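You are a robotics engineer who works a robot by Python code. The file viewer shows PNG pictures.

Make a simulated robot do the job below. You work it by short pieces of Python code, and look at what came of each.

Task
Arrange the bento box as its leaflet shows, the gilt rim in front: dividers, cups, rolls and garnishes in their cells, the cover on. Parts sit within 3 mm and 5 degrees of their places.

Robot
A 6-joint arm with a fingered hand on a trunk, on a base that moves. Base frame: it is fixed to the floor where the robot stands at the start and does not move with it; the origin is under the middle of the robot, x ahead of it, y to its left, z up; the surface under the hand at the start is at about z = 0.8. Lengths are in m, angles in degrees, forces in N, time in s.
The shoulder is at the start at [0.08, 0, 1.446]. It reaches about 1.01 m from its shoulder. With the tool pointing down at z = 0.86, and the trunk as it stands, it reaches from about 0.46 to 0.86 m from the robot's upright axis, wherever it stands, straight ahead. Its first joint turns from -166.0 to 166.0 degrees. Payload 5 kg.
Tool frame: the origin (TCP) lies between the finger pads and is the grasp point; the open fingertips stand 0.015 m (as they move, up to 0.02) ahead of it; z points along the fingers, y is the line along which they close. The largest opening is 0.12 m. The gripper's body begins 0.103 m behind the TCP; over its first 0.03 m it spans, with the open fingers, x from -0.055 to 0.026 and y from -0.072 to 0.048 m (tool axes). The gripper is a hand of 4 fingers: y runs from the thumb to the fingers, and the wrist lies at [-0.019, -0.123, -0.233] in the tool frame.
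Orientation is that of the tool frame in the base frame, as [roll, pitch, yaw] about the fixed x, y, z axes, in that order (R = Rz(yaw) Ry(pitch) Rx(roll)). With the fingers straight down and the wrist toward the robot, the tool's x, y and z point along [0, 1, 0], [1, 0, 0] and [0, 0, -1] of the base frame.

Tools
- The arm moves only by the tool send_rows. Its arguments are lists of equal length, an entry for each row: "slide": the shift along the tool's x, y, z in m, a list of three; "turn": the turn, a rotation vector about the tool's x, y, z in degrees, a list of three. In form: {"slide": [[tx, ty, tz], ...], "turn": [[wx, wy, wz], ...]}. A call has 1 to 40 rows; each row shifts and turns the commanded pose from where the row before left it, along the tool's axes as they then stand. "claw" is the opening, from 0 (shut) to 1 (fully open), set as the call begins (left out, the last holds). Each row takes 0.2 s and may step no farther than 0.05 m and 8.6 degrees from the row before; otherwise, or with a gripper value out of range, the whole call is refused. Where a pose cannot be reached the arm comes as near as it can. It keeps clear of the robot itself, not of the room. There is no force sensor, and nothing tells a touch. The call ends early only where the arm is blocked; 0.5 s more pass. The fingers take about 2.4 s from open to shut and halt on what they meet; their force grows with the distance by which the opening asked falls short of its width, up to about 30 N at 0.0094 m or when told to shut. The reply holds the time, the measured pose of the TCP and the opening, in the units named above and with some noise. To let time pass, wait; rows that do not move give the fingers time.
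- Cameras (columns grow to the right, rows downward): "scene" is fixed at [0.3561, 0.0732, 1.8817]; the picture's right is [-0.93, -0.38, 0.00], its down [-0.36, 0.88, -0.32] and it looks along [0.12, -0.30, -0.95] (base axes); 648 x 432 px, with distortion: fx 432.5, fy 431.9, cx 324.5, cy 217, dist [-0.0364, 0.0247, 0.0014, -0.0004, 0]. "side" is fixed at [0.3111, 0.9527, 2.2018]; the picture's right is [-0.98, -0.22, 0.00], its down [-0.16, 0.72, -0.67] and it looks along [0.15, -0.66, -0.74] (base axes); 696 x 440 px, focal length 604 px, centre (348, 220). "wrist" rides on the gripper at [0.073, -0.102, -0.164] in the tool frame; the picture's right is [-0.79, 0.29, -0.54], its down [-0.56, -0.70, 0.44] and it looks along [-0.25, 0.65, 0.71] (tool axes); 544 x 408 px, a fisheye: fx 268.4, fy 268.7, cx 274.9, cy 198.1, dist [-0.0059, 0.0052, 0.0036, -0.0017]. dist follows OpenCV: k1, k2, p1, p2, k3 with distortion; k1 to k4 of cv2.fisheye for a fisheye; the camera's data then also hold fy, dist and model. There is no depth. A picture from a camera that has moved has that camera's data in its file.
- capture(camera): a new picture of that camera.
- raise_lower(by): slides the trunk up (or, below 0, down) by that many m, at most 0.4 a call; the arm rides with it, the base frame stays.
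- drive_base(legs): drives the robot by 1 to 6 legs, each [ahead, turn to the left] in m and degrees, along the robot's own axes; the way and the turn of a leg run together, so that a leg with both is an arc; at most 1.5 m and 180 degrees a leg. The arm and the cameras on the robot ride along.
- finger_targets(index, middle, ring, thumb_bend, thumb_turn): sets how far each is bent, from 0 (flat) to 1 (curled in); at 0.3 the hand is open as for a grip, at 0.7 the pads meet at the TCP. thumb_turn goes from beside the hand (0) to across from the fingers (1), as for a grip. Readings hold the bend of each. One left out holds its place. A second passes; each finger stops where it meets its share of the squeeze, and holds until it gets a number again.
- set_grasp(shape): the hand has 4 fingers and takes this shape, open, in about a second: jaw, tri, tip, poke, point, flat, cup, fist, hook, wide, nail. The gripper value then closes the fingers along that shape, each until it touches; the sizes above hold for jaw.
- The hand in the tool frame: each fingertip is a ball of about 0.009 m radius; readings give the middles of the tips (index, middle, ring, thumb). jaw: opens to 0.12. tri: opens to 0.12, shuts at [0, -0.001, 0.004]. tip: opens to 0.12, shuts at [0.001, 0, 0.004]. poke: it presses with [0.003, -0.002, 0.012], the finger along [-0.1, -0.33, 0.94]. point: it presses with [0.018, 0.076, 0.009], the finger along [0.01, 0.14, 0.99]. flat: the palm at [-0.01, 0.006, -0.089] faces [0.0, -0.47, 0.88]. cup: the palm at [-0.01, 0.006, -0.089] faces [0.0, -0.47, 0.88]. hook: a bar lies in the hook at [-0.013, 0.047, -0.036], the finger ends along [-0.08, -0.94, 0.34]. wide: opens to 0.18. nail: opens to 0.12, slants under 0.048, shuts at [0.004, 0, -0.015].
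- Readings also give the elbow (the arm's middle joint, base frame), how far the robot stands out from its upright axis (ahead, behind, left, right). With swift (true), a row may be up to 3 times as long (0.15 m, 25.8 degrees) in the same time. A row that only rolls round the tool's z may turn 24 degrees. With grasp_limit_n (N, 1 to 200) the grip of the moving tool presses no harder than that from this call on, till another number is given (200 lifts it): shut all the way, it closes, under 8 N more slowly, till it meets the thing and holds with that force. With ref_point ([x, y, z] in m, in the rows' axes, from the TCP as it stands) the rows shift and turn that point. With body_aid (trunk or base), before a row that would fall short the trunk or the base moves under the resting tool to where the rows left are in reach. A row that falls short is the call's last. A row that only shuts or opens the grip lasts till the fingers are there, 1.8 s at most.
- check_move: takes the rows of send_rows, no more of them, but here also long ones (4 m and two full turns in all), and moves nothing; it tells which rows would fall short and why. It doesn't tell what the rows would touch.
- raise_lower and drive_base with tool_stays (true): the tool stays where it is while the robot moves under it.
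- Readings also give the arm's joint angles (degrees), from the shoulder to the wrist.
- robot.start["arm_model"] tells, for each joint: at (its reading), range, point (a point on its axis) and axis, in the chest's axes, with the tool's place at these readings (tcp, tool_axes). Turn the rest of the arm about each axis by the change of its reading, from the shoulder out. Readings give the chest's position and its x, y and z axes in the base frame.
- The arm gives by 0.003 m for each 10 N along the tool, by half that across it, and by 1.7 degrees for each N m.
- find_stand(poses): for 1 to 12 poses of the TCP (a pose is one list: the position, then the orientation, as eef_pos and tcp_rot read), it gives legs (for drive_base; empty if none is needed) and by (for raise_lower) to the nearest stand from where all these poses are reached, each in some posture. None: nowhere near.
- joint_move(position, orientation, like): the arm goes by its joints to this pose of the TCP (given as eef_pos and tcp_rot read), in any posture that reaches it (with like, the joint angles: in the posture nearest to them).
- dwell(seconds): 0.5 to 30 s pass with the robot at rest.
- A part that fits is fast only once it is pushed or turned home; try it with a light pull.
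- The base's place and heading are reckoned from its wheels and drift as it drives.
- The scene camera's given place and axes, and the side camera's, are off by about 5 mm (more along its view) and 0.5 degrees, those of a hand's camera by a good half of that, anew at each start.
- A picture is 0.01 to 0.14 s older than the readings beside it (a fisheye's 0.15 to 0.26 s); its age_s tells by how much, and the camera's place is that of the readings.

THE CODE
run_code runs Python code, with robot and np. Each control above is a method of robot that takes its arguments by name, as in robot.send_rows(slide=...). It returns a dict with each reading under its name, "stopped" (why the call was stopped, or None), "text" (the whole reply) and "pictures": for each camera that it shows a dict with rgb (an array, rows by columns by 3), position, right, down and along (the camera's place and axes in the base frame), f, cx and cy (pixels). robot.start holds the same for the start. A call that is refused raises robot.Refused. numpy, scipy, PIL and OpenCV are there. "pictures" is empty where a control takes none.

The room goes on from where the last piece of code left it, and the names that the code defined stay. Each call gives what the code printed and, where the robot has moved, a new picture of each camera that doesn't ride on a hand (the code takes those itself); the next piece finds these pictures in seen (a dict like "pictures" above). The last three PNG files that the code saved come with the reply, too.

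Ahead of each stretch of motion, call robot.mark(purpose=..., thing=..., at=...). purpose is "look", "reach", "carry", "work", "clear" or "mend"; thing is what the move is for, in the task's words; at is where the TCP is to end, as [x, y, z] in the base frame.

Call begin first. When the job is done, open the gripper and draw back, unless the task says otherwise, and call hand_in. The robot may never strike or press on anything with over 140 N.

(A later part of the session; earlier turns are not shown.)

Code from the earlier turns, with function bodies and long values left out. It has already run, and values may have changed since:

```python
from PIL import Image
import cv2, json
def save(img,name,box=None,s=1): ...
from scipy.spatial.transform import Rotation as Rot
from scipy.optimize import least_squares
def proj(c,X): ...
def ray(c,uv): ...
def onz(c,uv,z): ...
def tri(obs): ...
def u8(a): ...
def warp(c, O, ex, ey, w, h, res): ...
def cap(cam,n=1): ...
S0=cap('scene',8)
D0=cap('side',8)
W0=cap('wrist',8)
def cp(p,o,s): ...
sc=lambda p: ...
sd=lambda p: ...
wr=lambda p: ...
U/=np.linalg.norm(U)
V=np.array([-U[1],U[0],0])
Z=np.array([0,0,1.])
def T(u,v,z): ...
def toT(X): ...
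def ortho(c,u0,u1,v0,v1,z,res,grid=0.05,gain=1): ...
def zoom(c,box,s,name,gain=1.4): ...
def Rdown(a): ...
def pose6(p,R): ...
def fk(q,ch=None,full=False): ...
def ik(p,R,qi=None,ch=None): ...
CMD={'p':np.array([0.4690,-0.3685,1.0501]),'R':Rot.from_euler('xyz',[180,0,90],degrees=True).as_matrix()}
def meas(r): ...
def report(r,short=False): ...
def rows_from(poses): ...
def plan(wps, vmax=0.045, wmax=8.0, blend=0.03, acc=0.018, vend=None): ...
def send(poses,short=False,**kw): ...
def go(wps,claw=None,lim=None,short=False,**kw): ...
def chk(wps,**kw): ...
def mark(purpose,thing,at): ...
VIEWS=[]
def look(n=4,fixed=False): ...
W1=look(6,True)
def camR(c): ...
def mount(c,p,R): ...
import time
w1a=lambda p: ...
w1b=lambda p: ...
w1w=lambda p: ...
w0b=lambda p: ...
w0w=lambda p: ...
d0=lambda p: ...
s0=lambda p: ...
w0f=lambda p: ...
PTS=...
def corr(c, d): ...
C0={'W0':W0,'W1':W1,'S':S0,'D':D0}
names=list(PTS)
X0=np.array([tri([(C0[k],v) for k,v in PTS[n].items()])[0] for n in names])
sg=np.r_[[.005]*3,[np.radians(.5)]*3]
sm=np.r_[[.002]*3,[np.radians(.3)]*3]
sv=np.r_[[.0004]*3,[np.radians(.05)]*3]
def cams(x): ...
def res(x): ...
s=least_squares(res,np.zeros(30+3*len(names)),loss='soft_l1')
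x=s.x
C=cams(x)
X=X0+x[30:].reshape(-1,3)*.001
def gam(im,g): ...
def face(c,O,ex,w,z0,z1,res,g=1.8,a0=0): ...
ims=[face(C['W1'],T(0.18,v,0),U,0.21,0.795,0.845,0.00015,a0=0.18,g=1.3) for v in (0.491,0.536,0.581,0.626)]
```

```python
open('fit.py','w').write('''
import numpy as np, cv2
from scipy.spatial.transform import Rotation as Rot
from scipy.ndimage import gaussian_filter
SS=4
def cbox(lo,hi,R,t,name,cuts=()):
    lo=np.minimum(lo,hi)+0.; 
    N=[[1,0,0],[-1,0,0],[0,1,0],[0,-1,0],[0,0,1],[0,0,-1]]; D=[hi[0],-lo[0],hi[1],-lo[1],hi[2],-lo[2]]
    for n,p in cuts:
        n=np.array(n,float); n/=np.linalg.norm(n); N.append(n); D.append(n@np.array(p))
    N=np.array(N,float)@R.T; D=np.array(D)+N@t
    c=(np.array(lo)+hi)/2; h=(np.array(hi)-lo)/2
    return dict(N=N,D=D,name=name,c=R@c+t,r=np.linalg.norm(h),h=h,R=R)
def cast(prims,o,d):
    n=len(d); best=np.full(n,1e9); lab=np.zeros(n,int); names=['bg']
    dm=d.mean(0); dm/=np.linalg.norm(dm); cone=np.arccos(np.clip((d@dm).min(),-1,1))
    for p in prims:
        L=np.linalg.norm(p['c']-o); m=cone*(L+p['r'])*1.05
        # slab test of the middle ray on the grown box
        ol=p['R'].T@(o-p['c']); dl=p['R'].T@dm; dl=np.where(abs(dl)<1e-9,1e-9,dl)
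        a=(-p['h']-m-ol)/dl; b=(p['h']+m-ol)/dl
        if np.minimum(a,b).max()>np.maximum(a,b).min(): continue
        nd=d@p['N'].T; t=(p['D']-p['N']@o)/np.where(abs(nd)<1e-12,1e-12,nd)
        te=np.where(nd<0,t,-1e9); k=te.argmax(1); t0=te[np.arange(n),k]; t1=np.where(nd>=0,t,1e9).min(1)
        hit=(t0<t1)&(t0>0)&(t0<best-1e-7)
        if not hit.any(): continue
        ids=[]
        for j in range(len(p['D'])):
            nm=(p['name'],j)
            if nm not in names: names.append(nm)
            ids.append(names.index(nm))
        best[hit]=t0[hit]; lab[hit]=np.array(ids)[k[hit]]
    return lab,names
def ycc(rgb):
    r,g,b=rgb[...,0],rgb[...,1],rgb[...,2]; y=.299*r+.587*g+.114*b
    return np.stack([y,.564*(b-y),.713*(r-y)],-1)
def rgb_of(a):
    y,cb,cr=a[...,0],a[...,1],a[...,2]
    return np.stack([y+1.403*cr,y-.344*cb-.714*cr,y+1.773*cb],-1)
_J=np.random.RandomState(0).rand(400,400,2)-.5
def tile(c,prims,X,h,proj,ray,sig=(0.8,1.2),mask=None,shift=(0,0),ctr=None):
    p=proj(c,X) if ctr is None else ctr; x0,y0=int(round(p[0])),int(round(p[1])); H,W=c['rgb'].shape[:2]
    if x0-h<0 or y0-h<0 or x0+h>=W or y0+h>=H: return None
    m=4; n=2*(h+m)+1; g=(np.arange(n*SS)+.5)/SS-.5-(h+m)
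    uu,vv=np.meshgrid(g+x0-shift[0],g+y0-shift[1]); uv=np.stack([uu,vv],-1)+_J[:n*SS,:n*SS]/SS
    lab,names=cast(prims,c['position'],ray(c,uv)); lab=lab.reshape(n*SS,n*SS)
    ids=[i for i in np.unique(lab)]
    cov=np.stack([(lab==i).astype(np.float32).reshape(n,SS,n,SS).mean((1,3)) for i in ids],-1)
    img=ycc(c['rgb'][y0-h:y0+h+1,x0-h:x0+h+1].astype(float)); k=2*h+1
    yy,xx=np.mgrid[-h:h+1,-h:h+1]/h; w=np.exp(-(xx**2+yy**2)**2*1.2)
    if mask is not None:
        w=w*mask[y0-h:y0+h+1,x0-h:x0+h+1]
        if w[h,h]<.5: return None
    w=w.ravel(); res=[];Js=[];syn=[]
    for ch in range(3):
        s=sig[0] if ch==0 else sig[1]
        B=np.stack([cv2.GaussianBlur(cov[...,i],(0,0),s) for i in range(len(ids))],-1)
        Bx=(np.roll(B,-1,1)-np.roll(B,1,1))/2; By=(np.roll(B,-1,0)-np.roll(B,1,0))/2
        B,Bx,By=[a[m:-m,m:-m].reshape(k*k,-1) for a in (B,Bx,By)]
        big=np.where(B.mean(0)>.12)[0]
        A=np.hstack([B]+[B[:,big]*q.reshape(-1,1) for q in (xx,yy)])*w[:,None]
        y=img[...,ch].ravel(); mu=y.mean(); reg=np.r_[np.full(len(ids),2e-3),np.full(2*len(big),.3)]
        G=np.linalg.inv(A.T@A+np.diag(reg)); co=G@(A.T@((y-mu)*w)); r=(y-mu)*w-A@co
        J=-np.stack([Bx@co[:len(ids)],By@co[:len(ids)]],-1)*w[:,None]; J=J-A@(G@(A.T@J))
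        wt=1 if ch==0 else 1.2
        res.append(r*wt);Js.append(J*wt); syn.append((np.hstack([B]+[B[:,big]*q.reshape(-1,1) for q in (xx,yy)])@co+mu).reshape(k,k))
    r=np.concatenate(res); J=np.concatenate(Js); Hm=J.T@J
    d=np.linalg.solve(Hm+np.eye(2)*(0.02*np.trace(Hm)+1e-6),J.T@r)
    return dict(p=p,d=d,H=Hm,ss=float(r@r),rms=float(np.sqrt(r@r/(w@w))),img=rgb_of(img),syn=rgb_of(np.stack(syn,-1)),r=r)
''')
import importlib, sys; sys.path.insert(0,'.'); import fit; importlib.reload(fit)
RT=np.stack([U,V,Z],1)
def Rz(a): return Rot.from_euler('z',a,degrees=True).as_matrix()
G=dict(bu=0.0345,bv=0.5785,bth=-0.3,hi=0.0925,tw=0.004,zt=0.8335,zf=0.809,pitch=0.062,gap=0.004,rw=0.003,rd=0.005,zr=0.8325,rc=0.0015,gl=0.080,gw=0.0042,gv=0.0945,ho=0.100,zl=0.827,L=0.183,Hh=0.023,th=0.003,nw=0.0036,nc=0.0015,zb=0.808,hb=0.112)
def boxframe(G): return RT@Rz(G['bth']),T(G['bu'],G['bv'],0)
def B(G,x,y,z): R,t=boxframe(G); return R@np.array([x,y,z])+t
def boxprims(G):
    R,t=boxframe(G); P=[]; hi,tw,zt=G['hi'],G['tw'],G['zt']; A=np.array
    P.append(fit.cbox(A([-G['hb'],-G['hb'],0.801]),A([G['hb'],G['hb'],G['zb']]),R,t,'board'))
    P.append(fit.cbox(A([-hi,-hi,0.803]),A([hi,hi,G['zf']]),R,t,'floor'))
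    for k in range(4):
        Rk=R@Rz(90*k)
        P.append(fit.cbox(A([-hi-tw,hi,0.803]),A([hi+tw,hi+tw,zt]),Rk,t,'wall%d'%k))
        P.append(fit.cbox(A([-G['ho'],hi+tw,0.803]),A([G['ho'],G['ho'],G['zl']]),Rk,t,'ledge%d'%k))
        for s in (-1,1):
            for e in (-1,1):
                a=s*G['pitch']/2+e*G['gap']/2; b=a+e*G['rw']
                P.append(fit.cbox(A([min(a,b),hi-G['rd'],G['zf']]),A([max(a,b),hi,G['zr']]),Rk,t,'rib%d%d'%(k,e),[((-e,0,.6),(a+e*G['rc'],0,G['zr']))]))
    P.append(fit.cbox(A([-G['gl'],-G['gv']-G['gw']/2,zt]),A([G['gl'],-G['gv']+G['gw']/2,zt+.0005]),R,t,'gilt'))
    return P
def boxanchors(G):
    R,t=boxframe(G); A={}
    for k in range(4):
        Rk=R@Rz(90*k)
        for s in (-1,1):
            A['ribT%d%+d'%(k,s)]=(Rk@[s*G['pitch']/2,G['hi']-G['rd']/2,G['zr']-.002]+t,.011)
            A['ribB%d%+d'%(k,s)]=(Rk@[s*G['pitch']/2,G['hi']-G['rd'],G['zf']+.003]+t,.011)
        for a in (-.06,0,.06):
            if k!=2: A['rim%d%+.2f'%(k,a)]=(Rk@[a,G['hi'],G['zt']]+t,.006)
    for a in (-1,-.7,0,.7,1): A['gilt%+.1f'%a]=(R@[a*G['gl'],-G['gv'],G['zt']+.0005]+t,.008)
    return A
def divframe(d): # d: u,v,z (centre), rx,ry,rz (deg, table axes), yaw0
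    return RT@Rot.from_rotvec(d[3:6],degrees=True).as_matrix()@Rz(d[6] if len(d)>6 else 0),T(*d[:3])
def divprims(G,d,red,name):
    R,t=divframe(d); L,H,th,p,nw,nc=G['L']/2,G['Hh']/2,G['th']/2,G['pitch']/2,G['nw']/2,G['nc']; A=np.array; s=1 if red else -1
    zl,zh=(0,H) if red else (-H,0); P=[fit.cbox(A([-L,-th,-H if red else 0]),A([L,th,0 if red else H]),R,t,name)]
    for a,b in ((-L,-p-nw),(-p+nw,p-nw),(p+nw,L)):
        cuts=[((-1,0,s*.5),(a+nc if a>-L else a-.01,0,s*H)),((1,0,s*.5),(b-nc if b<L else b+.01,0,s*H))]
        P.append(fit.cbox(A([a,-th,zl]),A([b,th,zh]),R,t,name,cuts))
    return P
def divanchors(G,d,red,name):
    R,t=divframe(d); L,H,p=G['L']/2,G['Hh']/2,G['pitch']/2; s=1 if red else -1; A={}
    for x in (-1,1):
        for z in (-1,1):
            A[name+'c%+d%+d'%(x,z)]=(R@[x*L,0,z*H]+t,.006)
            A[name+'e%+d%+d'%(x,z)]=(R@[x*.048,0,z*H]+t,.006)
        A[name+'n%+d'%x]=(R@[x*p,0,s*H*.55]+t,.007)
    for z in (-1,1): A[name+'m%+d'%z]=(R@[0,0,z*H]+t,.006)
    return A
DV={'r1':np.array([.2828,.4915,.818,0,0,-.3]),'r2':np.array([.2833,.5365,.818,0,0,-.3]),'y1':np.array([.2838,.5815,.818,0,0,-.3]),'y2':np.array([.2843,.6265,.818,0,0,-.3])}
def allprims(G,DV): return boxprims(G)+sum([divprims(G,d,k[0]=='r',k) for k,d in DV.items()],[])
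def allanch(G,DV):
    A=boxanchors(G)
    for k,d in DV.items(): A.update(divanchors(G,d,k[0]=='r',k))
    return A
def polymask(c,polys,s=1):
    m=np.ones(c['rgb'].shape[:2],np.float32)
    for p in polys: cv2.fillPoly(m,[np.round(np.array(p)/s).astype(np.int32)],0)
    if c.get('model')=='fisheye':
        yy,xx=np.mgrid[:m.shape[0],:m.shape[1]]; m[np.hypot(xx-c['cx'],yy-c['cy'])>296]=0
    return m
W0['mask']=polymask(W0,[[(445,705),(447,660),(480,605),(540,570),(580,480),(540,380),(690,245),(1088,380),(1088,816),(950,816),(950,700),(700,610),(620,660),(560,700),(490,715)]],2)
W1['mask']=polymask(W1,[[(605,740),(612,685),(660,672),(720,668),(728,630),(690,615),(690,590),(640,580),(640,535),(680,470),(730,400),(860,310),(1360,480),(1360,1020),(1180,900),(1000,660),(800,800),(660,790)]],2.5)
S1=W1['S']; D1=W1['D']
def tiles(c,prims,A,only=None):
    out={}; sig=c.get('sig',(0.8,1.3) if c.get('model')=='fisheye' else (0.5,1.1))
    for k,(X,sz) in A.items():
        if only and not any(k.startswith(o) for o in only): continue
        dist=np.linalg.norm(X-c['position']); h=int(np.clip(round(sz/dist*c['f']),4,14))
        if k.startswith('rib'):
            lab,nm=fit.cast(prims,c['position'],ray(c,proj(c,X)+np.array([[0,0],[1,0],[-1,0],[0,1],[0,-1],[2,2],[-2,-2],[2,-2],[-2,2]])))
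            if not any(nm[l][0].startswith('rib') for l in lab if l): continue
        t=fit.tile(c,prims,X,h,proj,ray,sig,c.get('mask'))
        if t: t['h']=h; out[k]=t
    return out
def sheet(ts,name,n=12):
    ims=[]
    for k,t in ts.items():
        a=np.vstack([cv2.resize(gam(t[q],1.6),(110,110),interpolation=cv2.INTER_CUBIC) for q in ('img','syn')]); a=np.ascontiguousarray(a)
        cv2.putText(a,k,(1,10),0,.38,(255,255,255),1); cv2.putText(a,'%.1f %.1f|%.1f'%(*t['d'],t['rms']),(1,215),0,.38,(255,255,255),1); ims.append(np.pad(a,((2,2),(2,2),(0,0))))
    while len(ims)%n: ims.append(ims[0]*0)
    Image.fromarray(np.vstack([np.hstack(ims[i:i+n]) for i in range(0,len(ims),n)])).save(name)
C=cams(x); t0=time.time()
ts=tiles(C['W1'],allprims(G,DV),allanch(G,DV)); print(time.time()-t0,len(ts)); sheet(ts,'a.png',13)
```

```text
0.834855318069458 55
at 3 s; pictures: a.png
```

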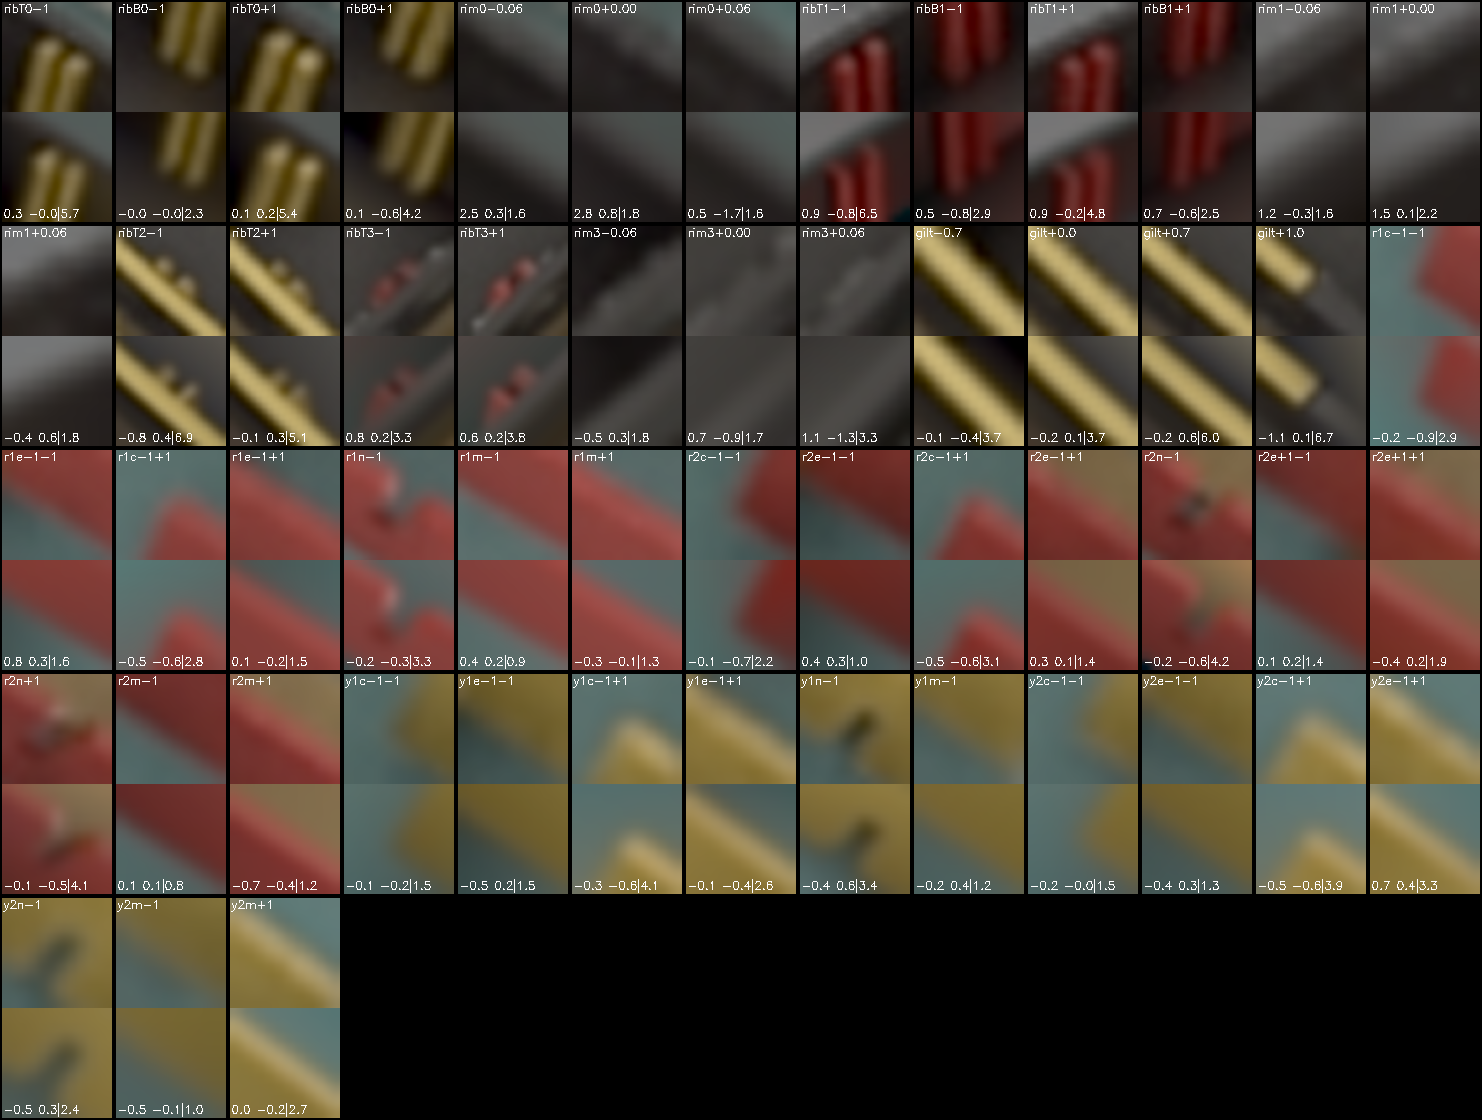

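```python
sv=np.r_[[.0006]*3,[np.radians(.1)]*3]
CAM={'S':np.array(x[0:6]),'D':np.array(x[6:12]),'M':np.array(x[12:18]),0:np.array(x[18:24]),1:np.array(x[24:30])}
XP={n:Xi.copy() for n,Xi in zip(names,X) if not (n[0] in 'ry' and n[1] in '12') and n[0:2] not in ('gR','gL','bB','bF')}
KEY={'W0':0,'W1':1,'S':'S','D':'D'}
def cam(c,CAM_=None):
    CAM_=CAM if CAM_ is None else CAM_
    if c.get('model')=='fisheye': return corr(c,CAM_['M']*sm+CAM_.get(c['id'],np.zeros(6))*sv)
    return corr(c,CAM_['S' if c.get('model')=='radial' else 'D']*sg)
def wts(t,floor):
    Cv=np.linalg.inv(t['H']+np.eye(2)*1e-3)*(t['rms']**2+.5)*6+np.eye(2)*floor**2
    return np.linalg.cholesky(np.linalg.inv(Cv)).T
def measure(obs,G,DV):
    # obs: list of (camera, divider keys present, name filter)
    out=[]
    for c,dk,only in obs:
        dv={k:DV[k] for k in dk}; ts=tiles(cam(c),allprims(G,dv),allanch(G,dv),only)
        fl=.15 if c.get('model')=='fisheye' else .2
        ks=[k for k in ts if k not in c.get('skip',())]
        out.append((c,ks,np.array([ts[k]['p']+np.clip(ts[k]['d'],-1.5,1.5) for k in ks]).reshape(-1,2),np.array([wts(ts[k],fl*(2.5 if k.startswith('rim') else 1)) for k in ks]).reshape(-1,2,2),ts))
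    return out
DSIG={}
def adjust(M,gk,dk,ck,points=True,extra=None,verbose=False):
    global G,DV,CAM,XP
    pk=list(XP) if points else []
    gs=np.array([.1 if k=='bth' else .0005 for k in gk]); ds=np.array([.001]*3+[.3]*3)
    def unpack(x):
        i=0; G_=dict(G); DV_=dict(DV); C_=dict(CAM); X_=dict(XP)
        for k,s in zip(gk,gs): G_[k]=G[k]+x[i]*s; i+=1
        for k in dk: d=DV[k].copy(); d[:6]+=x[i:i+6]*ds; DV_[k]=d; i+=6
        for k in ck: C_[k]=CAM.get(k,np.zeros(6))+x[i:i+6]; i+=6
        for k in pk: X_[k]=XP[k]+x[i:i+3]*.001; i+=3
        return G_,DV_,C_,X_
    used=set(k[:k.index('|')] if '|' in k else k[:2] for m in M for k in m[1]); 
    def f(x):
        G_,DV_,C_,X_=unpack(x); A=allanch(G_,{k:v for k,v in DV_.items() if k in used or k.rstrip('|') in used}); r=[C_[k] for k in ck]; r.append(x[:len(gk)+6*len(dk)]*.05)
        for k in dk:
            if k in DSIG: r.append((DV_[k][:6]-DSIG[k][0])/DSIG[k][1])
        for c,ks,p,W,_ in M:
            if not ks: continue
            e=proj(cam(c,C_),np.array([A[k][0] for k in ks]))-p; r.append(np.einsum('nij,nj->ni',W,e).ravel())
        if pk:
            for v,c in (('W0',W0),('W1',W1),('S',S0),('D',D0)):
                ns=[n for n in pk if v in PTS[n]]; r.append(((proj(cam(c,C_),np.array([X_[n] for n in ns]))-np.array([PTS[n][v] for n in ns]))/.3).ravel())
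        if extra: r.append(np.atleast_1d(extra(G_,DV_,C_)))
        return np.concatenate(r)
    s=least_squares(f,np.zeros(len(gk)+6*len(dk)+6*len(ck)+3*len(pk)),loss='cauchy',f_scale=2,max_nfev=8,diff_step=None)
    G,DV,CAM,XP=unpack(s.x)
    if verbose: print('rms',np.sqrt(np.mean(s.fun**2)),'step',np.abs(s.x).max())
    return s
for k in DV: DSIG[k]=(np.array([.283,.55,.818,0,0,0]),np.array([1,1,.01,1,.15,5]))
rack=['r1','r2','y1','y2']
S1['mask']=polymask(S1,[[(383,140),(400,120),(500,120),(500,330),(440,200),(420,178),(385,170)]])
S0['mask']=polymask(S0,[[(315,110),(345,85),(470,60),(470,300),(420,160),(400,160),(382,162),(362,128),(320,142)]])
OBS=[(W0,rack,None),(W1,rack,None),(S0,rack,None),(D0,rack,None)]
gk=['bu','bv','bth','hi','zt','zf','pitch','zr','gl','gv','L','Hh']
t0=time.time()
for it in range(3):
    M=measure(OBS,G,DV); s=adjust(M,gk,rack,['S','D','M',0,1],verbose=True)
print(time.time()-t0)
print({k:round(float(v),4) for k,v in G.items()}); print(DV); print(CAM)
```

```text
rms 0.48664298208042933 step 4.061539189971759
rms 0.494810195874634 step 3.3030564626065564
rms 0.4969880081001034 step 0.8012771623500624
14.477719068527222
{'bu': 0.0312, 'bv': 0.5782, 'bth': -0.516, 'hi': 0.0932, 'tw': 0.004, 'zt': 0.8336, 'zf': 0.8103, 'pitch': 0.0617, 'gap': 0.004, 'rw': 0.003, 'rd': 0.005, 'zr': 0.8318, 'rc': 0.0015, 'gl': 0.0804, 'gw': 0.0042, 'gv': 0.095, 'ho': 0.1, 'zl': 0.827, 'L': 0.1837, 'Hh': 0.0237, 'th': 0.003, 'nw': 0.0036, 'nc': 0.0015, 'zb': 0.808, 'hb': 0.112}
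{'r1': array([ 0.2798,  0.4917,  0.8173,  0.6687, -0.0136, -0.4909]), 'r2': array([ 0.28  ,  0.5368,  0.8171,  0.7408, -0.0005, -0.5039]), 'y1': array([ 0.2806,  0.5813,  0.8174, -0.1561, -0.0155, -0.5037]), 'y2': array([ 0.2806,  0.626 ,  0.8176, -0.0554, -0.0452, -0.5381])}
{'S': array([-0.7581, -0.0507, -0.2718, -0.226 , -0.0569,  1.6008]), 'D': array([ 0.2058,  0.5625, -0.1302,  0.1621, -0.0898,  0.1   ]), 'M': array([ 0.9417,  0.55  ,  0.1716,  0.5441, -1.1427,  0.0302]), 0: array([-0.102 , -0.0062,  0.9951, -0.1699,  0.8142,  2.1814]), 1: array([ 0.3428,  0.1607, -0.8966,  0.3477, -2.3725, -1.6918])}
at 3 s; pictures: none, as the robot has not moved
```

```python
def shapefit(keys,obs,only,it=3,step=.0003):
    global G
    for _ in range(it):
        def rs(G_):
            out=[]
            for c,dk in obs:
                cc=cam(c); dv={k:DV[k] for k in dk}; P=allprims(G_,dv)
                for k,t in base[c['id']].items():
                    tt=fit.tile(cc,P,None,t['h'],proj,ray,c.get('sig',(0.8,1.3)),c.get('mask'),shift=np.clip(t['d'],-.5,.5),ctr=t['p']); out.append(tt['r']/(t['rms']+1))
            return np.concatenate(out)
        base={c['id']:tiles(cam(c),allprims(G,{k:DV[k] for k in dk}),allanch(G,{k:DV[k] for k in dk}),only) for c,dk in obs}
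        r0=rs(G); J=np.stack([(rs({**G,k:G[k]+step})-rs({**G,k:G[k]-step}))/2 for k in keys],1)
        d=np.clip(-np.linalg.solve(J.T@J+np.eye(len(keys))*3,J.T@r0),-2,2)
        for k,v in zip(keys,d): G[k]=G[k]+v*step
        print(round(r0@r0),{k:round(G[k]*1000,2) for k in keys})
t0=time.time()
shapefit(['gap','rw','rd','rc','gw','tw'],[(W0,[]),(W1,[])],['rib','gilt'])
shapefit(['th','nw','nc'],[(W0,rack),(W1,rack)],['r1','r2','y1','y2'])
print(time.time()-t0)
NOM=np.array([0.073,-0.102,-0.164])
def overlay(c,box,s,pts=(),lines=(),name='a.png',g=1.4):
    x0,y0,x1,y1=box; im=np.ascontiguousarray(cv2.resize(gam(c['rgb'],g)[y0:y1,x0:x1],None,fx=s,fy=s,interpolation=cv2.INTER_CUBIC))
    f=lambda X:((proj(c,X)-[x0,y0]+.5)*s-.5)
    for L in lines:
        col=(0,255,255)
        if isinstance(L,tuple): L,col=L
        cv2.polylines(im,[np.round(f(L)*16).astype(np.int32)],False,col,1,cv2.LINE_AA,4)
    for X in pts: cv2.drawMarker(im,tuple(int(round(a)) for a in f(X)),(0,255,0),cv2.MARKER_CROSS,8)
    if name: Image.fromarray(im).save(name)
    return im
def sphere(c,X,r):
    d=X-c['position']; L=np.linalg.norm(d); d/=L; a=np.cross(d,[.3,.5,.8]); a/=np.linalg.norm(a); b=np.cross(d,a); t=np.linspace(0,2*np.pi,49)[:,None]
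    return X-d*r*r/L+r*np.sqrt(1-r*r/L/L)*(np.cos(t)*a+np.sin(t)*b)
def toolpose(c):
    R=camR(c)@MR.T; return c['position']-R@MP,R
MP=np.array([0.0729,-0.1024,-0.1635]); MR=Rot.from_matrix([mount(c,*meas(c['last']))[1] for c in (W0,W1)]).mean().as_matrix()
p,R=toolpose(W1); tips=[p+R@np.array(t) for t in W1['last']['fingertips']]
a=overlay(W1,(230,190,330,320),7,tips,[sphere(W1,t,.009) for t in tips]+[(sphere(corr(W1,-0*sm+CAM['M']*sm),t,.009),(255,0,255)) for t in []],None)
c=corr(W1,CAM['M']*sm); b=overlay(c,(230,190,330,320),7,tips,[sphere(c,t,.009) for t in tips],None)
Image.fromarray(np.hstack([a,b])).save('a.png'); print(MR.T)
```

```text
1740 {'gap': np.float64(3.97), 'rw': np.float64(3.01), 'rd': np.float64(5.1), 'rc': np.float64(1.24), 'gw': np.float64(4.05), 'tw': np.float64(4.05)}
1720 {'gap': np.float64(4.05), 'rw': np.float64(2.93), 'rd': np.float64(5.17), 'rc': np.float64(1.02), 'gw': np.float64(3.95), 'tw': np.float64(4.13)}
1696 {'gap': np.float64(4.0), 'rw': np.float64(2.93), 'rd': np.float64(5.18), 'rc': np.float64(0.98), 'gw': np.float64(3.89), 'tw': np.float64(4.09)}
1047 {'th': np.float64(3.1), 'nw': np.float64(3.47), 'nc': np.float64(1.32)}
1058 {'th': np.float64(3.13), 'nw': np.float64(3.36), 'nc': np.float64(1.14)}
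1020 {'th': np.float64(3.16), 'nw': np.float64(3.27), 'nc': np.float64(1.08)}
39.448535442352295
[[-0.7892  0.2893 -0.5417]
 [-0.5606 -0.6994  0.4433]
 [-0.2506  0.6535  0.7142]]
at 3 s; pictures: a.png
```

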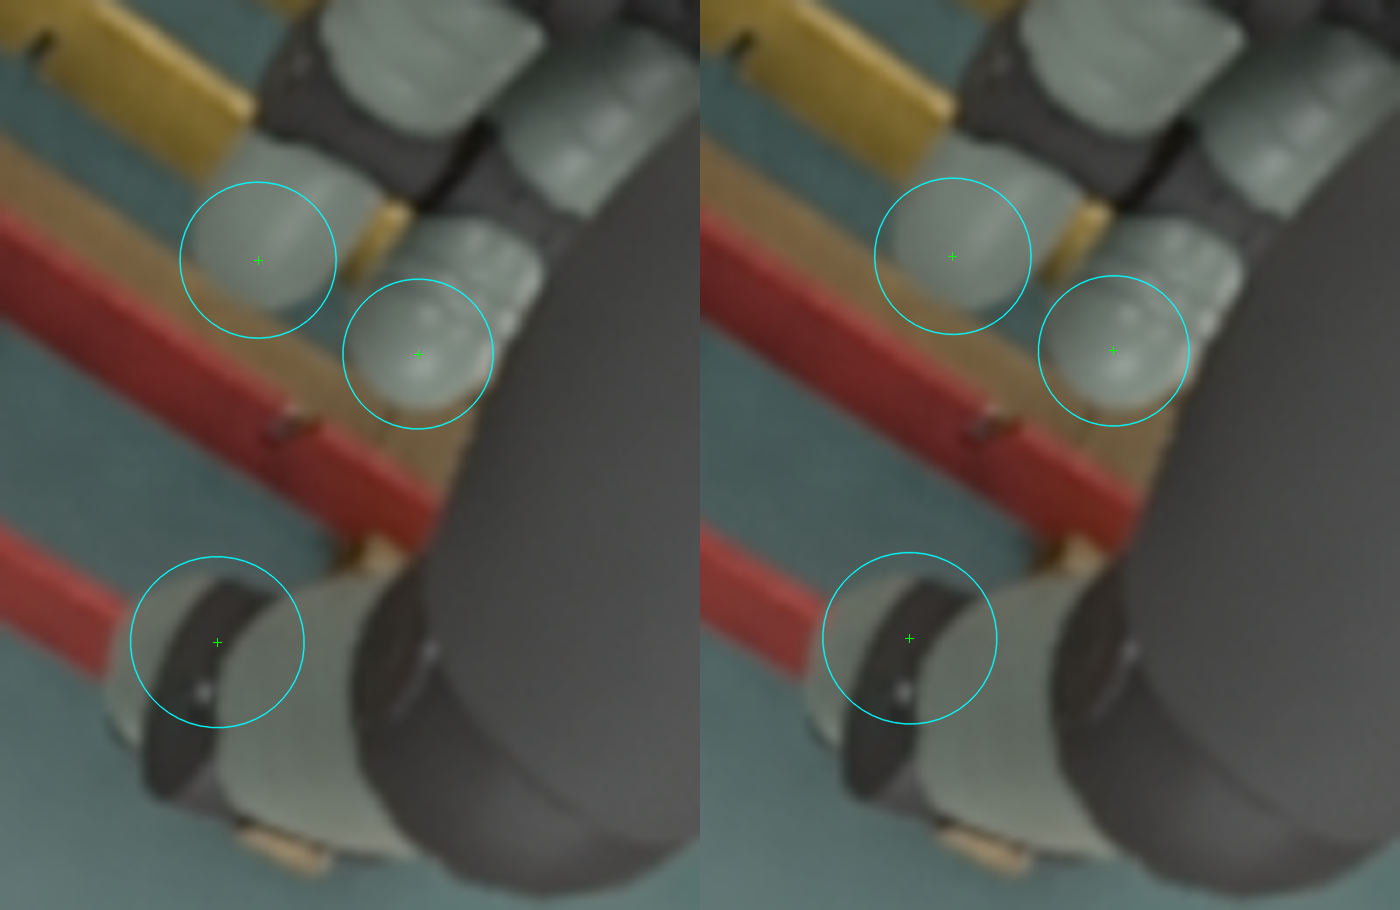

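```python
G.update(gap=.004,rw=.003,rd=.005,rc=.001,gw=.004,tw=.004,th=.003,nw=.0035,nc=.0012)
mark('reach','red divider',T(0.281,0.4927,0.8255))
r=go([(T(0.2818,0.4945,0.838),Rdown(-0.4))],vmax=.025,acc=.012)
W2=look(6,True); zoom(W2,(0,0,544,408),2.5,'w.png')
def state(c):
    p,R=toolpose(c); cp_,cR=c['cmd']
    print('cam-based T',toT(p),'err',np.round(toT(p-cp_)*1000,1),'rot err',np.round(toT(Rot.from_matrix(R@cR.T).as_rotvec(degrees=True)),2))
for c in VIEWS: state(c)
```

```text
t 4.2 stop None | T [0.2826 0.4948 0.8369] err(mm) [ 0.8  0.3 -1.1] rot err [ 0.3  -0.    0.35] gap 0.0282 chest z 1.4453
   tips [[0.0114, 0.0237, 0.0054], [-0.0111, 0.0237, 0.0042], [-0.0328, -0.0073, -0.0647], [-0.0009, -0.0255, 0.0043]] q [69.3, 9.1, 0.0, 90.9, 27.9, -75.0, -49.5]
cam-based T [0.1755 0.5695 1.0491] err [-0.  -0.5 -1. ] rot err [-0.08 -0.12 -0.03]
cam-based T [0.2821 0.4886 0.8987] err [-0.9 -1.9 -1.3] rot err [ 0.31  0.08 -0.22]
cam-based T [0.2816 0.4946 0.8371] err [-0.2  0.1 -0.9] rot err [0.24 0.15 0.33]
at 4 s; pictures: scene, side, w.png
```

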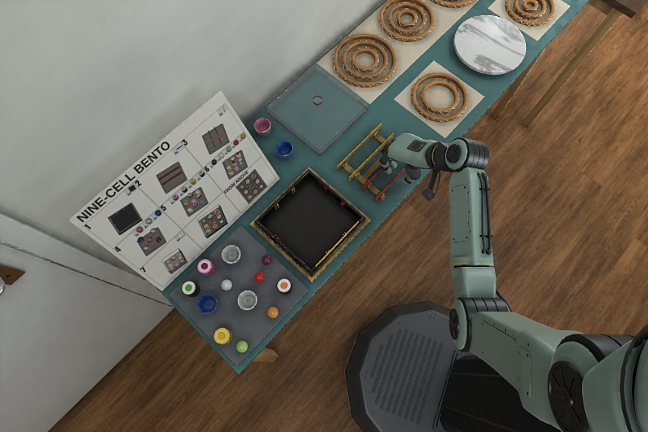

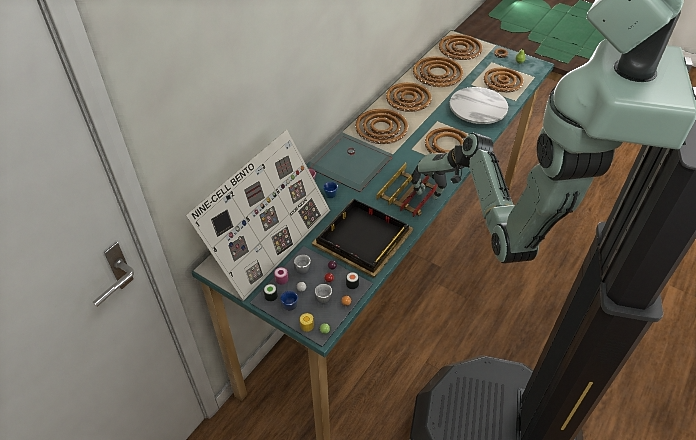

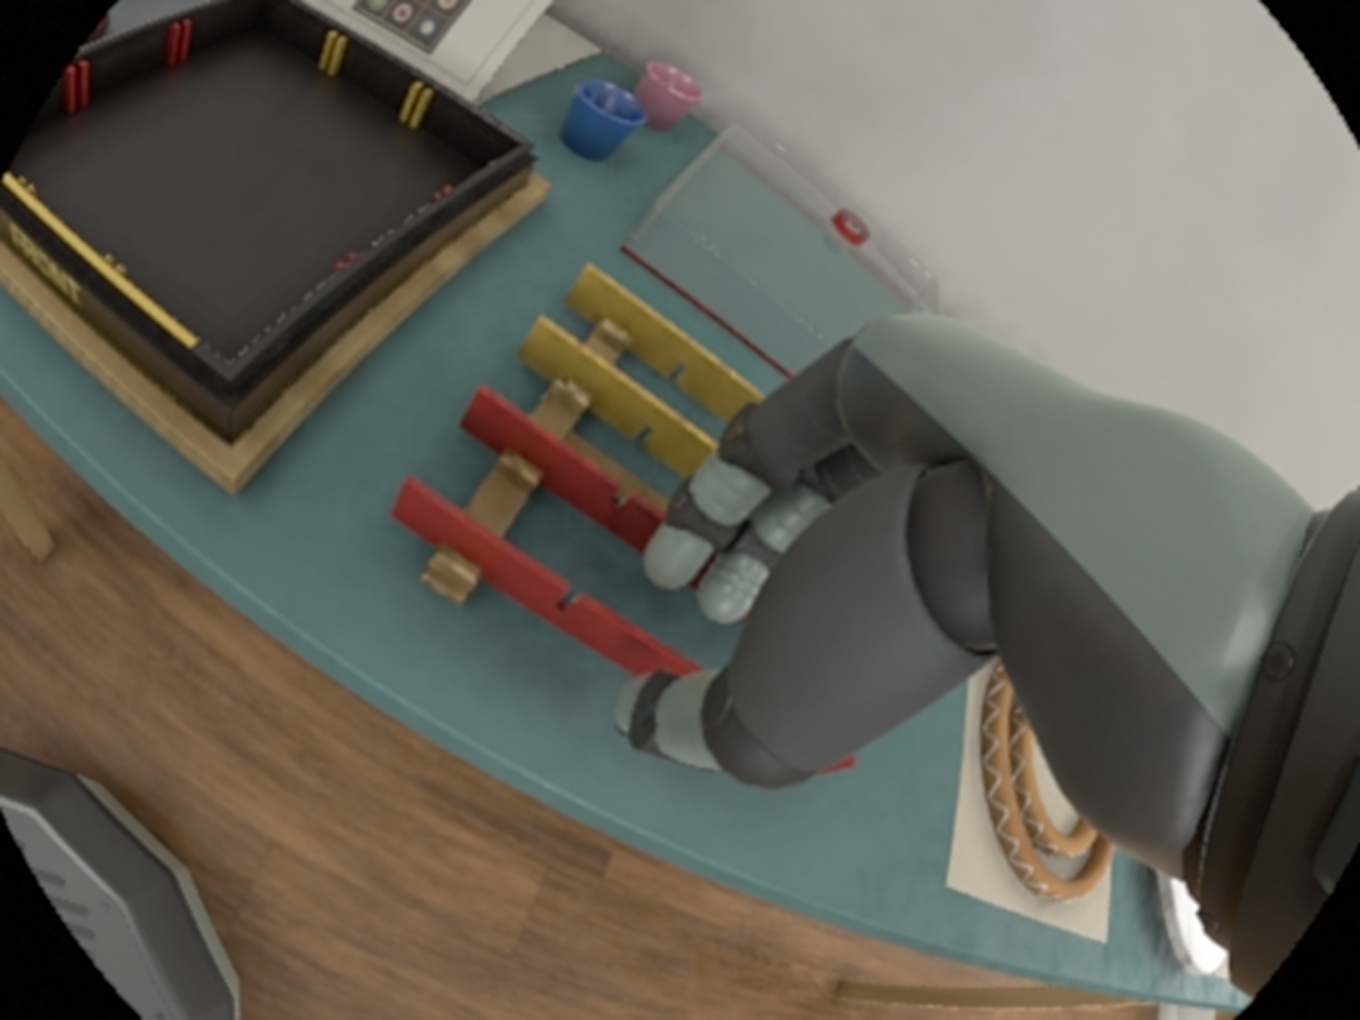

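```python
HAND1=[(605,740),(612,680),(660,665),(720,662),(728,630),(690,615),(690,595),(636,585),(636,535),(680,470),(730,400),(860,305),(1360,480),(1360,1020),(1180,900),(1000,660),(800,795),(660,790)]
W2['mask']=polymask(W2,[HAND1],2.5)
OBS=[(W0,rack,None),(W1,rack,None),(W2,rack,None),(S0,rack,None),(D0,rack,None)]
for it in range(3):
    M=measure(OBS,G,DV); s=adjust(M,gk,rack,['S','D','M',0,1,2],verbose=True)
print({k:round(float(v),4) for k,v in G.items()}); print(DV); print(CAM)
sheet(M[2][4],'a.png',13)
def toolpose2(c):
    # tool pose from the image-refined camera
    cc=cam(c); m=CAM['M']*sm; Rm=MR@Rot.from_rotvec(m[3:]).as_matrix(); pm=MP+MR@m[:3]
    R=camR(cc)@Rm.T; return cc['position']-R@pm,R
for c in VIEWS:
    p,R=toolpose2(c); cp_,cR=c['cmd']; pm,Rm=meas(c['last'])
    print(toT(p),'vs cmd',np.round(toT(p-cp_)*1000,1),np.round(toT(Rot.from_matrix(R@cR.T).as_rotvec(degrees=True)),2),'vs read',np.round(toT(p-pm)*1000,1),np.round(toT(Rot.from_matrix(R@Rm.T).as_rotvec(degrees=True)),2))
p,R=toolpose2(W2); Rd,td=divframe(DV['r1']); print('div in tool',R.T@(td-p))
tips=[p+R@np.array(t) for t in W2['last']['fingertips']]; c=cam(W2)
overlay(c,(230,190,330,320),7,tips,[sphere(c,t,.009) for t in tips],'b.png');
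```

```text
rms 0.5424548670201901 step 1.0830631944962885
rms 0.5226123787345845 step 1.522217325009974
rms 0.526277553342735 step 1.028666070365836
{'bu': 0.0305, 'bv': 0.5788, 'bth': -0.5128, 'hi': 0.0936, 'tw': 0.004, 'zt': 0.8325, 'zf': 0.8085, 'pitch': 0.0619, 'gap': 0.004, 'rw': 0.003, 'rd': 0.005, 'zr': 0.8301, 'rc': 0.001, 'gl': 0.0806, 'gw': 0.004, 'gv': 0.0954, 'ho': 0.1, 'zl': 0.827, 'L': 0.184, 'Hh': 0.0239, 'th': 0.003, 'nw': 0.0035, 'nc': 0.0012, 'zb': 0.808, 'hb': 0.112}
{'r1': array([ 0.2797,  0.4923,  0.8153,  0.5962,  0.0317, -0.4511]), 'r2': array([ 0.28  ,  0.5373,  0.8155,  0.9389, -0.0034, -0.4891]), 'y1': array([ 0.2802,  0.5819,  0.8157, -0.0783, -0.0309, -0.5172]), 'y2': array([ 0.2804,  0.6268,  0.8158,  0.017 , -0.0752, -0.5657])}
{'S': array([-0.7428,  0.0342, -0.4126, -0.236 , -0.1588,  1.5116]), 'D': array([ 0.1732,  0.3606, -0.6007,  0.0357, -0.1414,  0.0039]), 'M': array([ 0.8328,  0.4409,  0.2545,  0.4196, -0.8179,  0.1569]), 0: array([-0.3939,  0.2108,  1.6073,  0.466 , -0.2438,  1.8079]), 1: array([ 0.5737,  0.4269,  0.0333,  0.2054, -4.5211, -2.0304]), 2: array([ 0.0621, -0.5243, -1.3791, -0.5501,  0.8968,  0.0571])}
[0.1751 0.57   1.0482] vs cmd [-0.3 -0.  -1.9] [-0.07  0.05 -0.13] vs read [-0.2 -0.7 -1.9] [ 0.03  0.08 -0.03]
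[0.2814 0.4882 0.898 ] vs cmd [-1.6 -2.3 -2. ] [0.03 0.27 0.14] vs read [-0.5  0.5 -0.7] [-0.27  0.27  0.29]
[0.2816 0.4942 0.838 ] vs cmd [-0.2 -0.3 -0. ] [0.25 0.07 0.25] vs read [-0.9 -0.6  1.1] [-0.05  0.08 -0.09]
div in tool [ 0.0019 -0.002   0.0227]
at 4 s; pictures: a.png, b.png
```

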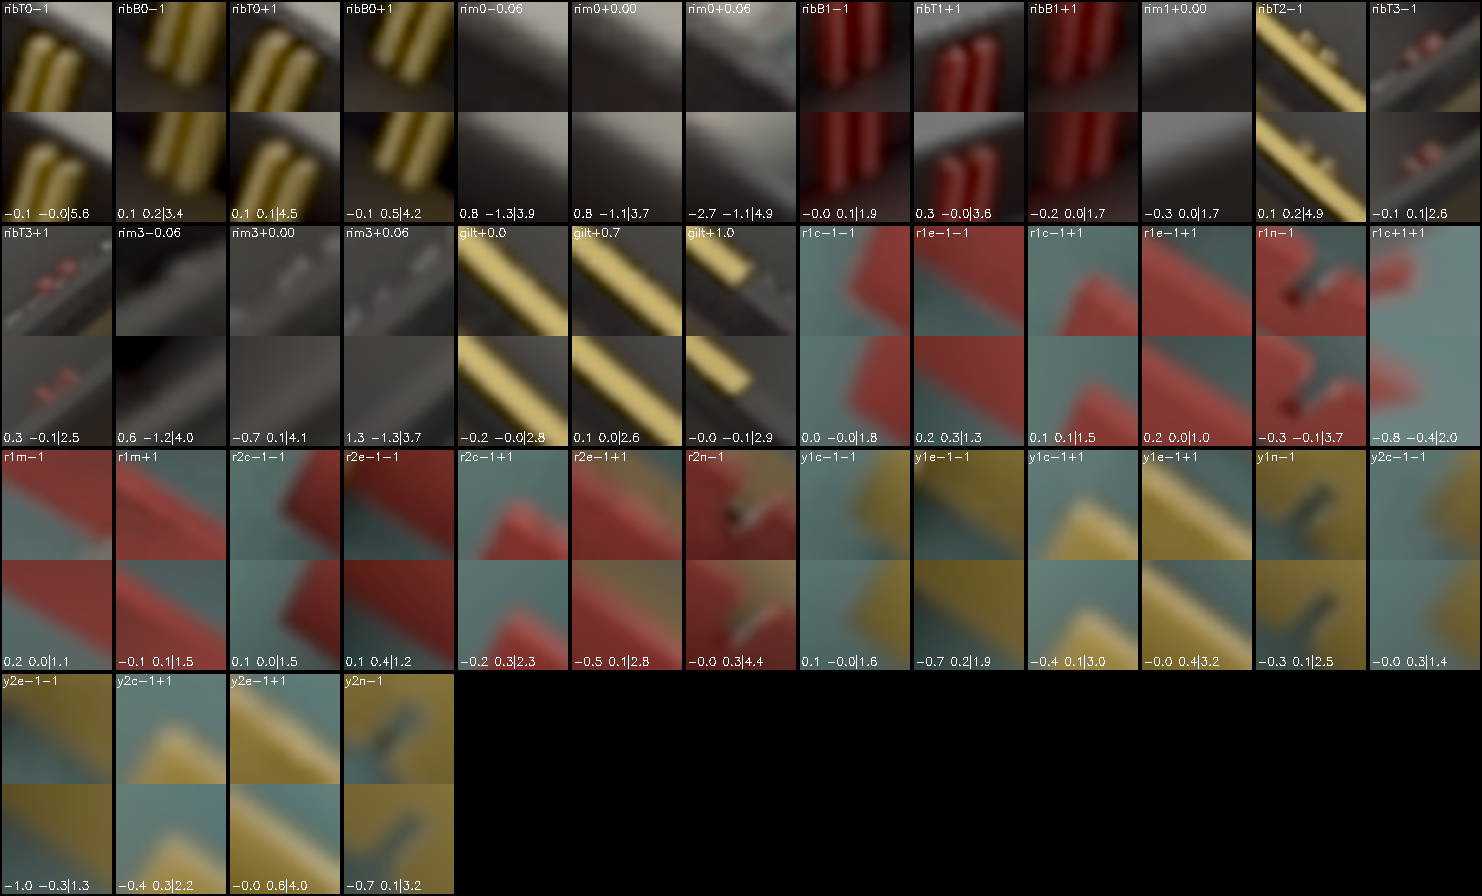

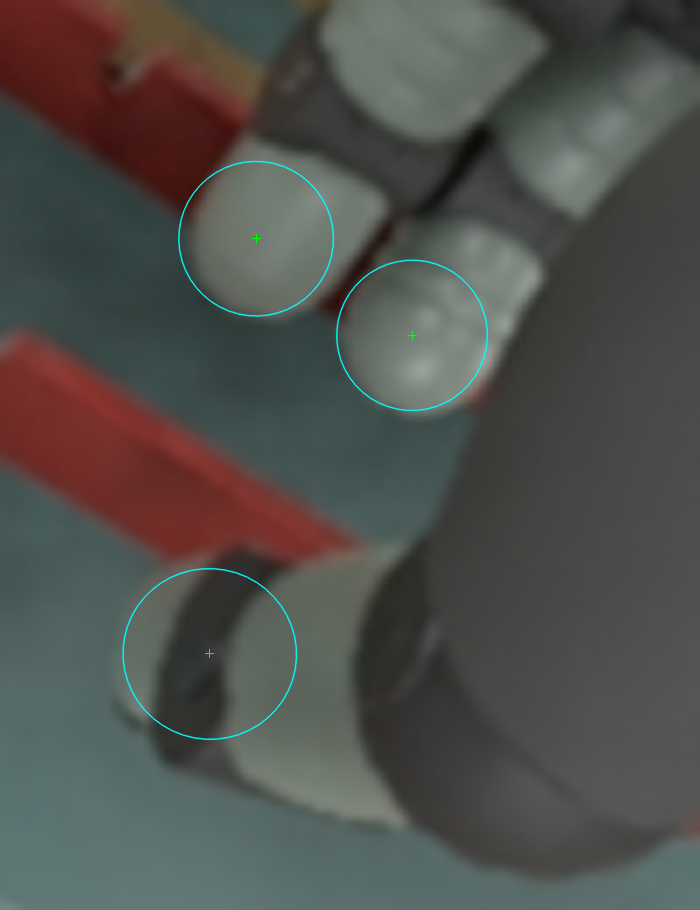

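```python
r=go([(T(0.2803,0.4935,0.8235),Rdown(-0.7))],vmax=.01,acc=.008)
r=send([(CMD['p'],CMD['R'])],claw=0.0,grasp_limit_n=12)
W3=look(6,True); zoom(W3,(100,100,400,340),4.5,'w.png'); state(W3); print(r['bend'])
```

```text
t 5.2 stop None | T [0.2819 0.4961 0.8305] err(mm) [1.6 2.6 7. ] rot err [ 1.   -0.31  0.05] gap 0.0291 chest z 1.4462
   tips [[0.0114, 0.0237, 0.0054], [-0.0112, 0.0232, 0.004], [-0.0328, -0.0073, -0.0647], [-0.0009, -0.0255, 0.0043]] q [69.2, 8.4, 0.0, 90.1, 28.1, -72.6, -49.9]
t 7.3 stop None | T [0.2799 0.4943 0.8239] err(mm) [-0.4  0.8  0.4] rot err [-0.1   0.    0.05] gap 0.0 chest z 1.4461
   tips [[0.0112, 0.0084, 0.0047], [-0.0115, 0.0079, 0.004], [-0.0328, -0.008, -0.0708], [-0.0003, -0.0089, 0.0036]] q [69.0, 8.6, 0.0, 89.2, 27.5, -72.9, -49.6]
cam-based T [0.2801 0.4916 0.8227] err [-0.2 -1.9 -0.8] rot err [-0.06 -0.08 -0.04]
[0.7, 0.7, 0.98, 0.7, 1.0]
at 7 s; pictures: scene, side, w.png
```

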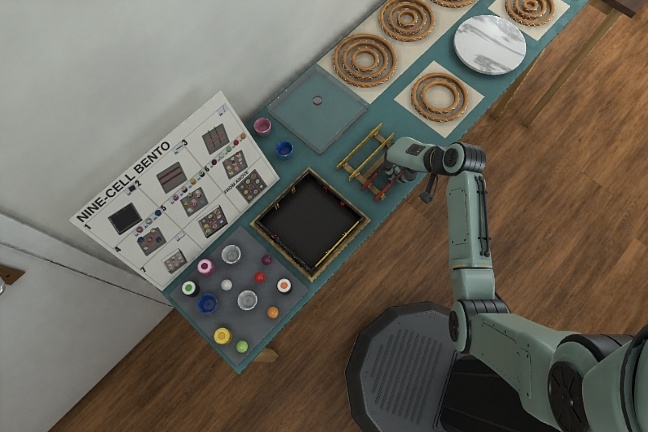

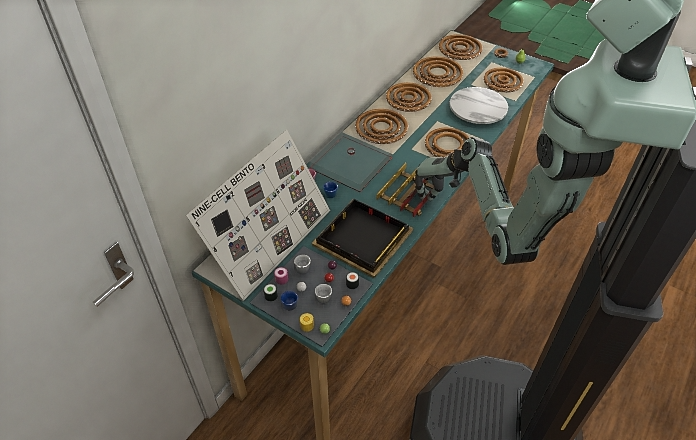

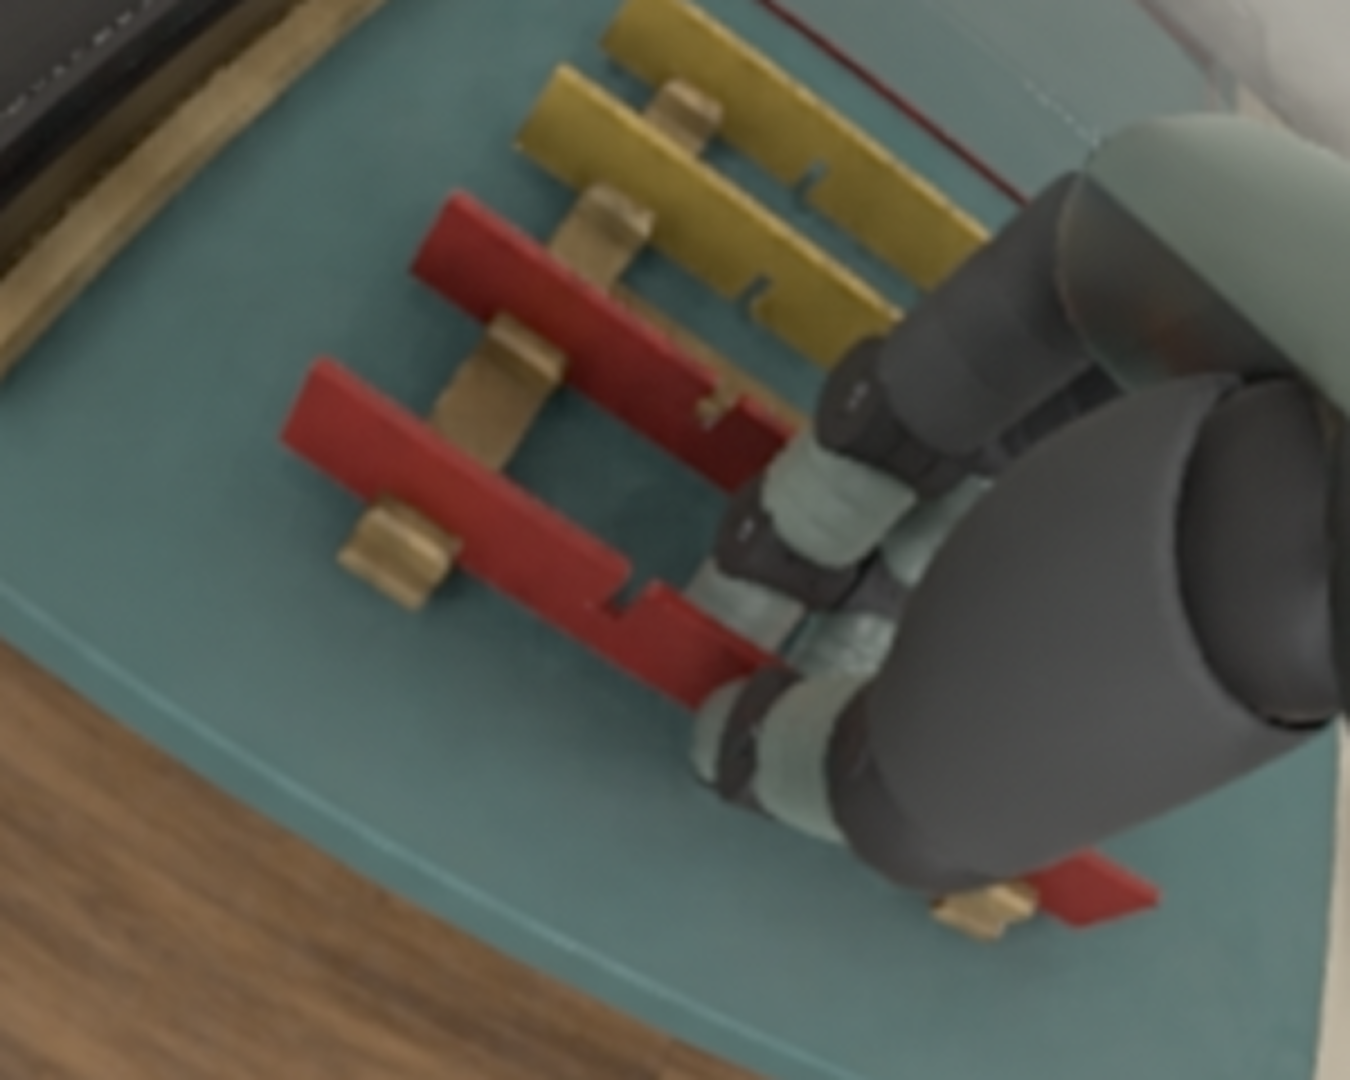

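```python
HAND0=[(250,268),(252,252),(262,248),(276,245),(252,231),(252,222),(258,212),(280,183),(340,122),(544,190),(544,408),(470,360),(400,264),(330,291),(322,300),(300,299),(262,281)]
W3['mask']=polymask(W3,[HAND0])
DV['r1a']=DV['r1'].copy(); DV['r2a']=DV['r2'].copy()
def allanch(G,DV):
    A=boxanchors(G)
    for k,d in DV.items(): A.update(divanchors(G,d,k[0]=='r',k+'|'))
    return A
for it in range(3):
    M=measure([(W3,['r1a','r2a','y1','y2'],None)],G,DV); s=adjust(M,[],['r1a','r2a'],[3],points=False,verbose=True)
print(DV,CAM[3]); p,R=toolpose2(W3); print(toT(p))
def intool(c,k):
    p,R=toolpose2(c); Rd,td=divframe(DV[k]); return R.T@(td-p),Rot.from_matrix(R.T@Rd@np.diag([-1,1,-1])).as_rotvec(degrees=True)
print(intool(W3,'r1a'))
a=overlay(cam(W2['D']),(390,140,470,220),9,name=None); b=overlay(cam(W3['D']),(390,140,470,220),9,name=None)
Image.fromarray(np.hstack([a,b])).save('a.png')
a=overlay(cam(W2['S']),(360,125,440,205),9,name=None); b=overlay(cam(W3['S']),(360,125,440,205),9,name=None)
Image.fromarray(np.hstack([a,b])).save('b.png')
```

```text
rms 0.4755597145928179 step 9.111501360202887
rms 0.5905072518240801 step 1.28034013114218
rms 0.618228229878597 step 0.4790418696893107
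{'r1': array([ 0.2797,  0.4923,  0.8153,  0.5962,  0.0317, -0.4511]), 'r2': array([ 0.28  ,  0.5373,  0.8155,  0.9389, -0.0034, -0.4891]), 'y1': array([ 0.2802,  0.5819,  0.8157, -0.0783, -0.0309, -0.5172]), 'y2': array([ 0.2804,  0.6268,  0.8158,  0.017 , -0.0752, -0.5657]), 'r1a': array([ 0.2799,  0.4923,  0.8155, -2.1189,  0.1357, -0.2769]), 'r2a': array([ 0.2802,  0.5378,  0.8146,  0.2649,  0.2504, -0.3895])} [-0.7091 -0.5159  3.044   0.1577 -0.3581 -0.4344]
[0.28   0.4929 0.8213]
(array([ 0.0001, -0.0006,  0.0057]), array([ 2.0439,  0.2016, -0.41  ]))
at 7 s; pictures: a.png, b.png
```

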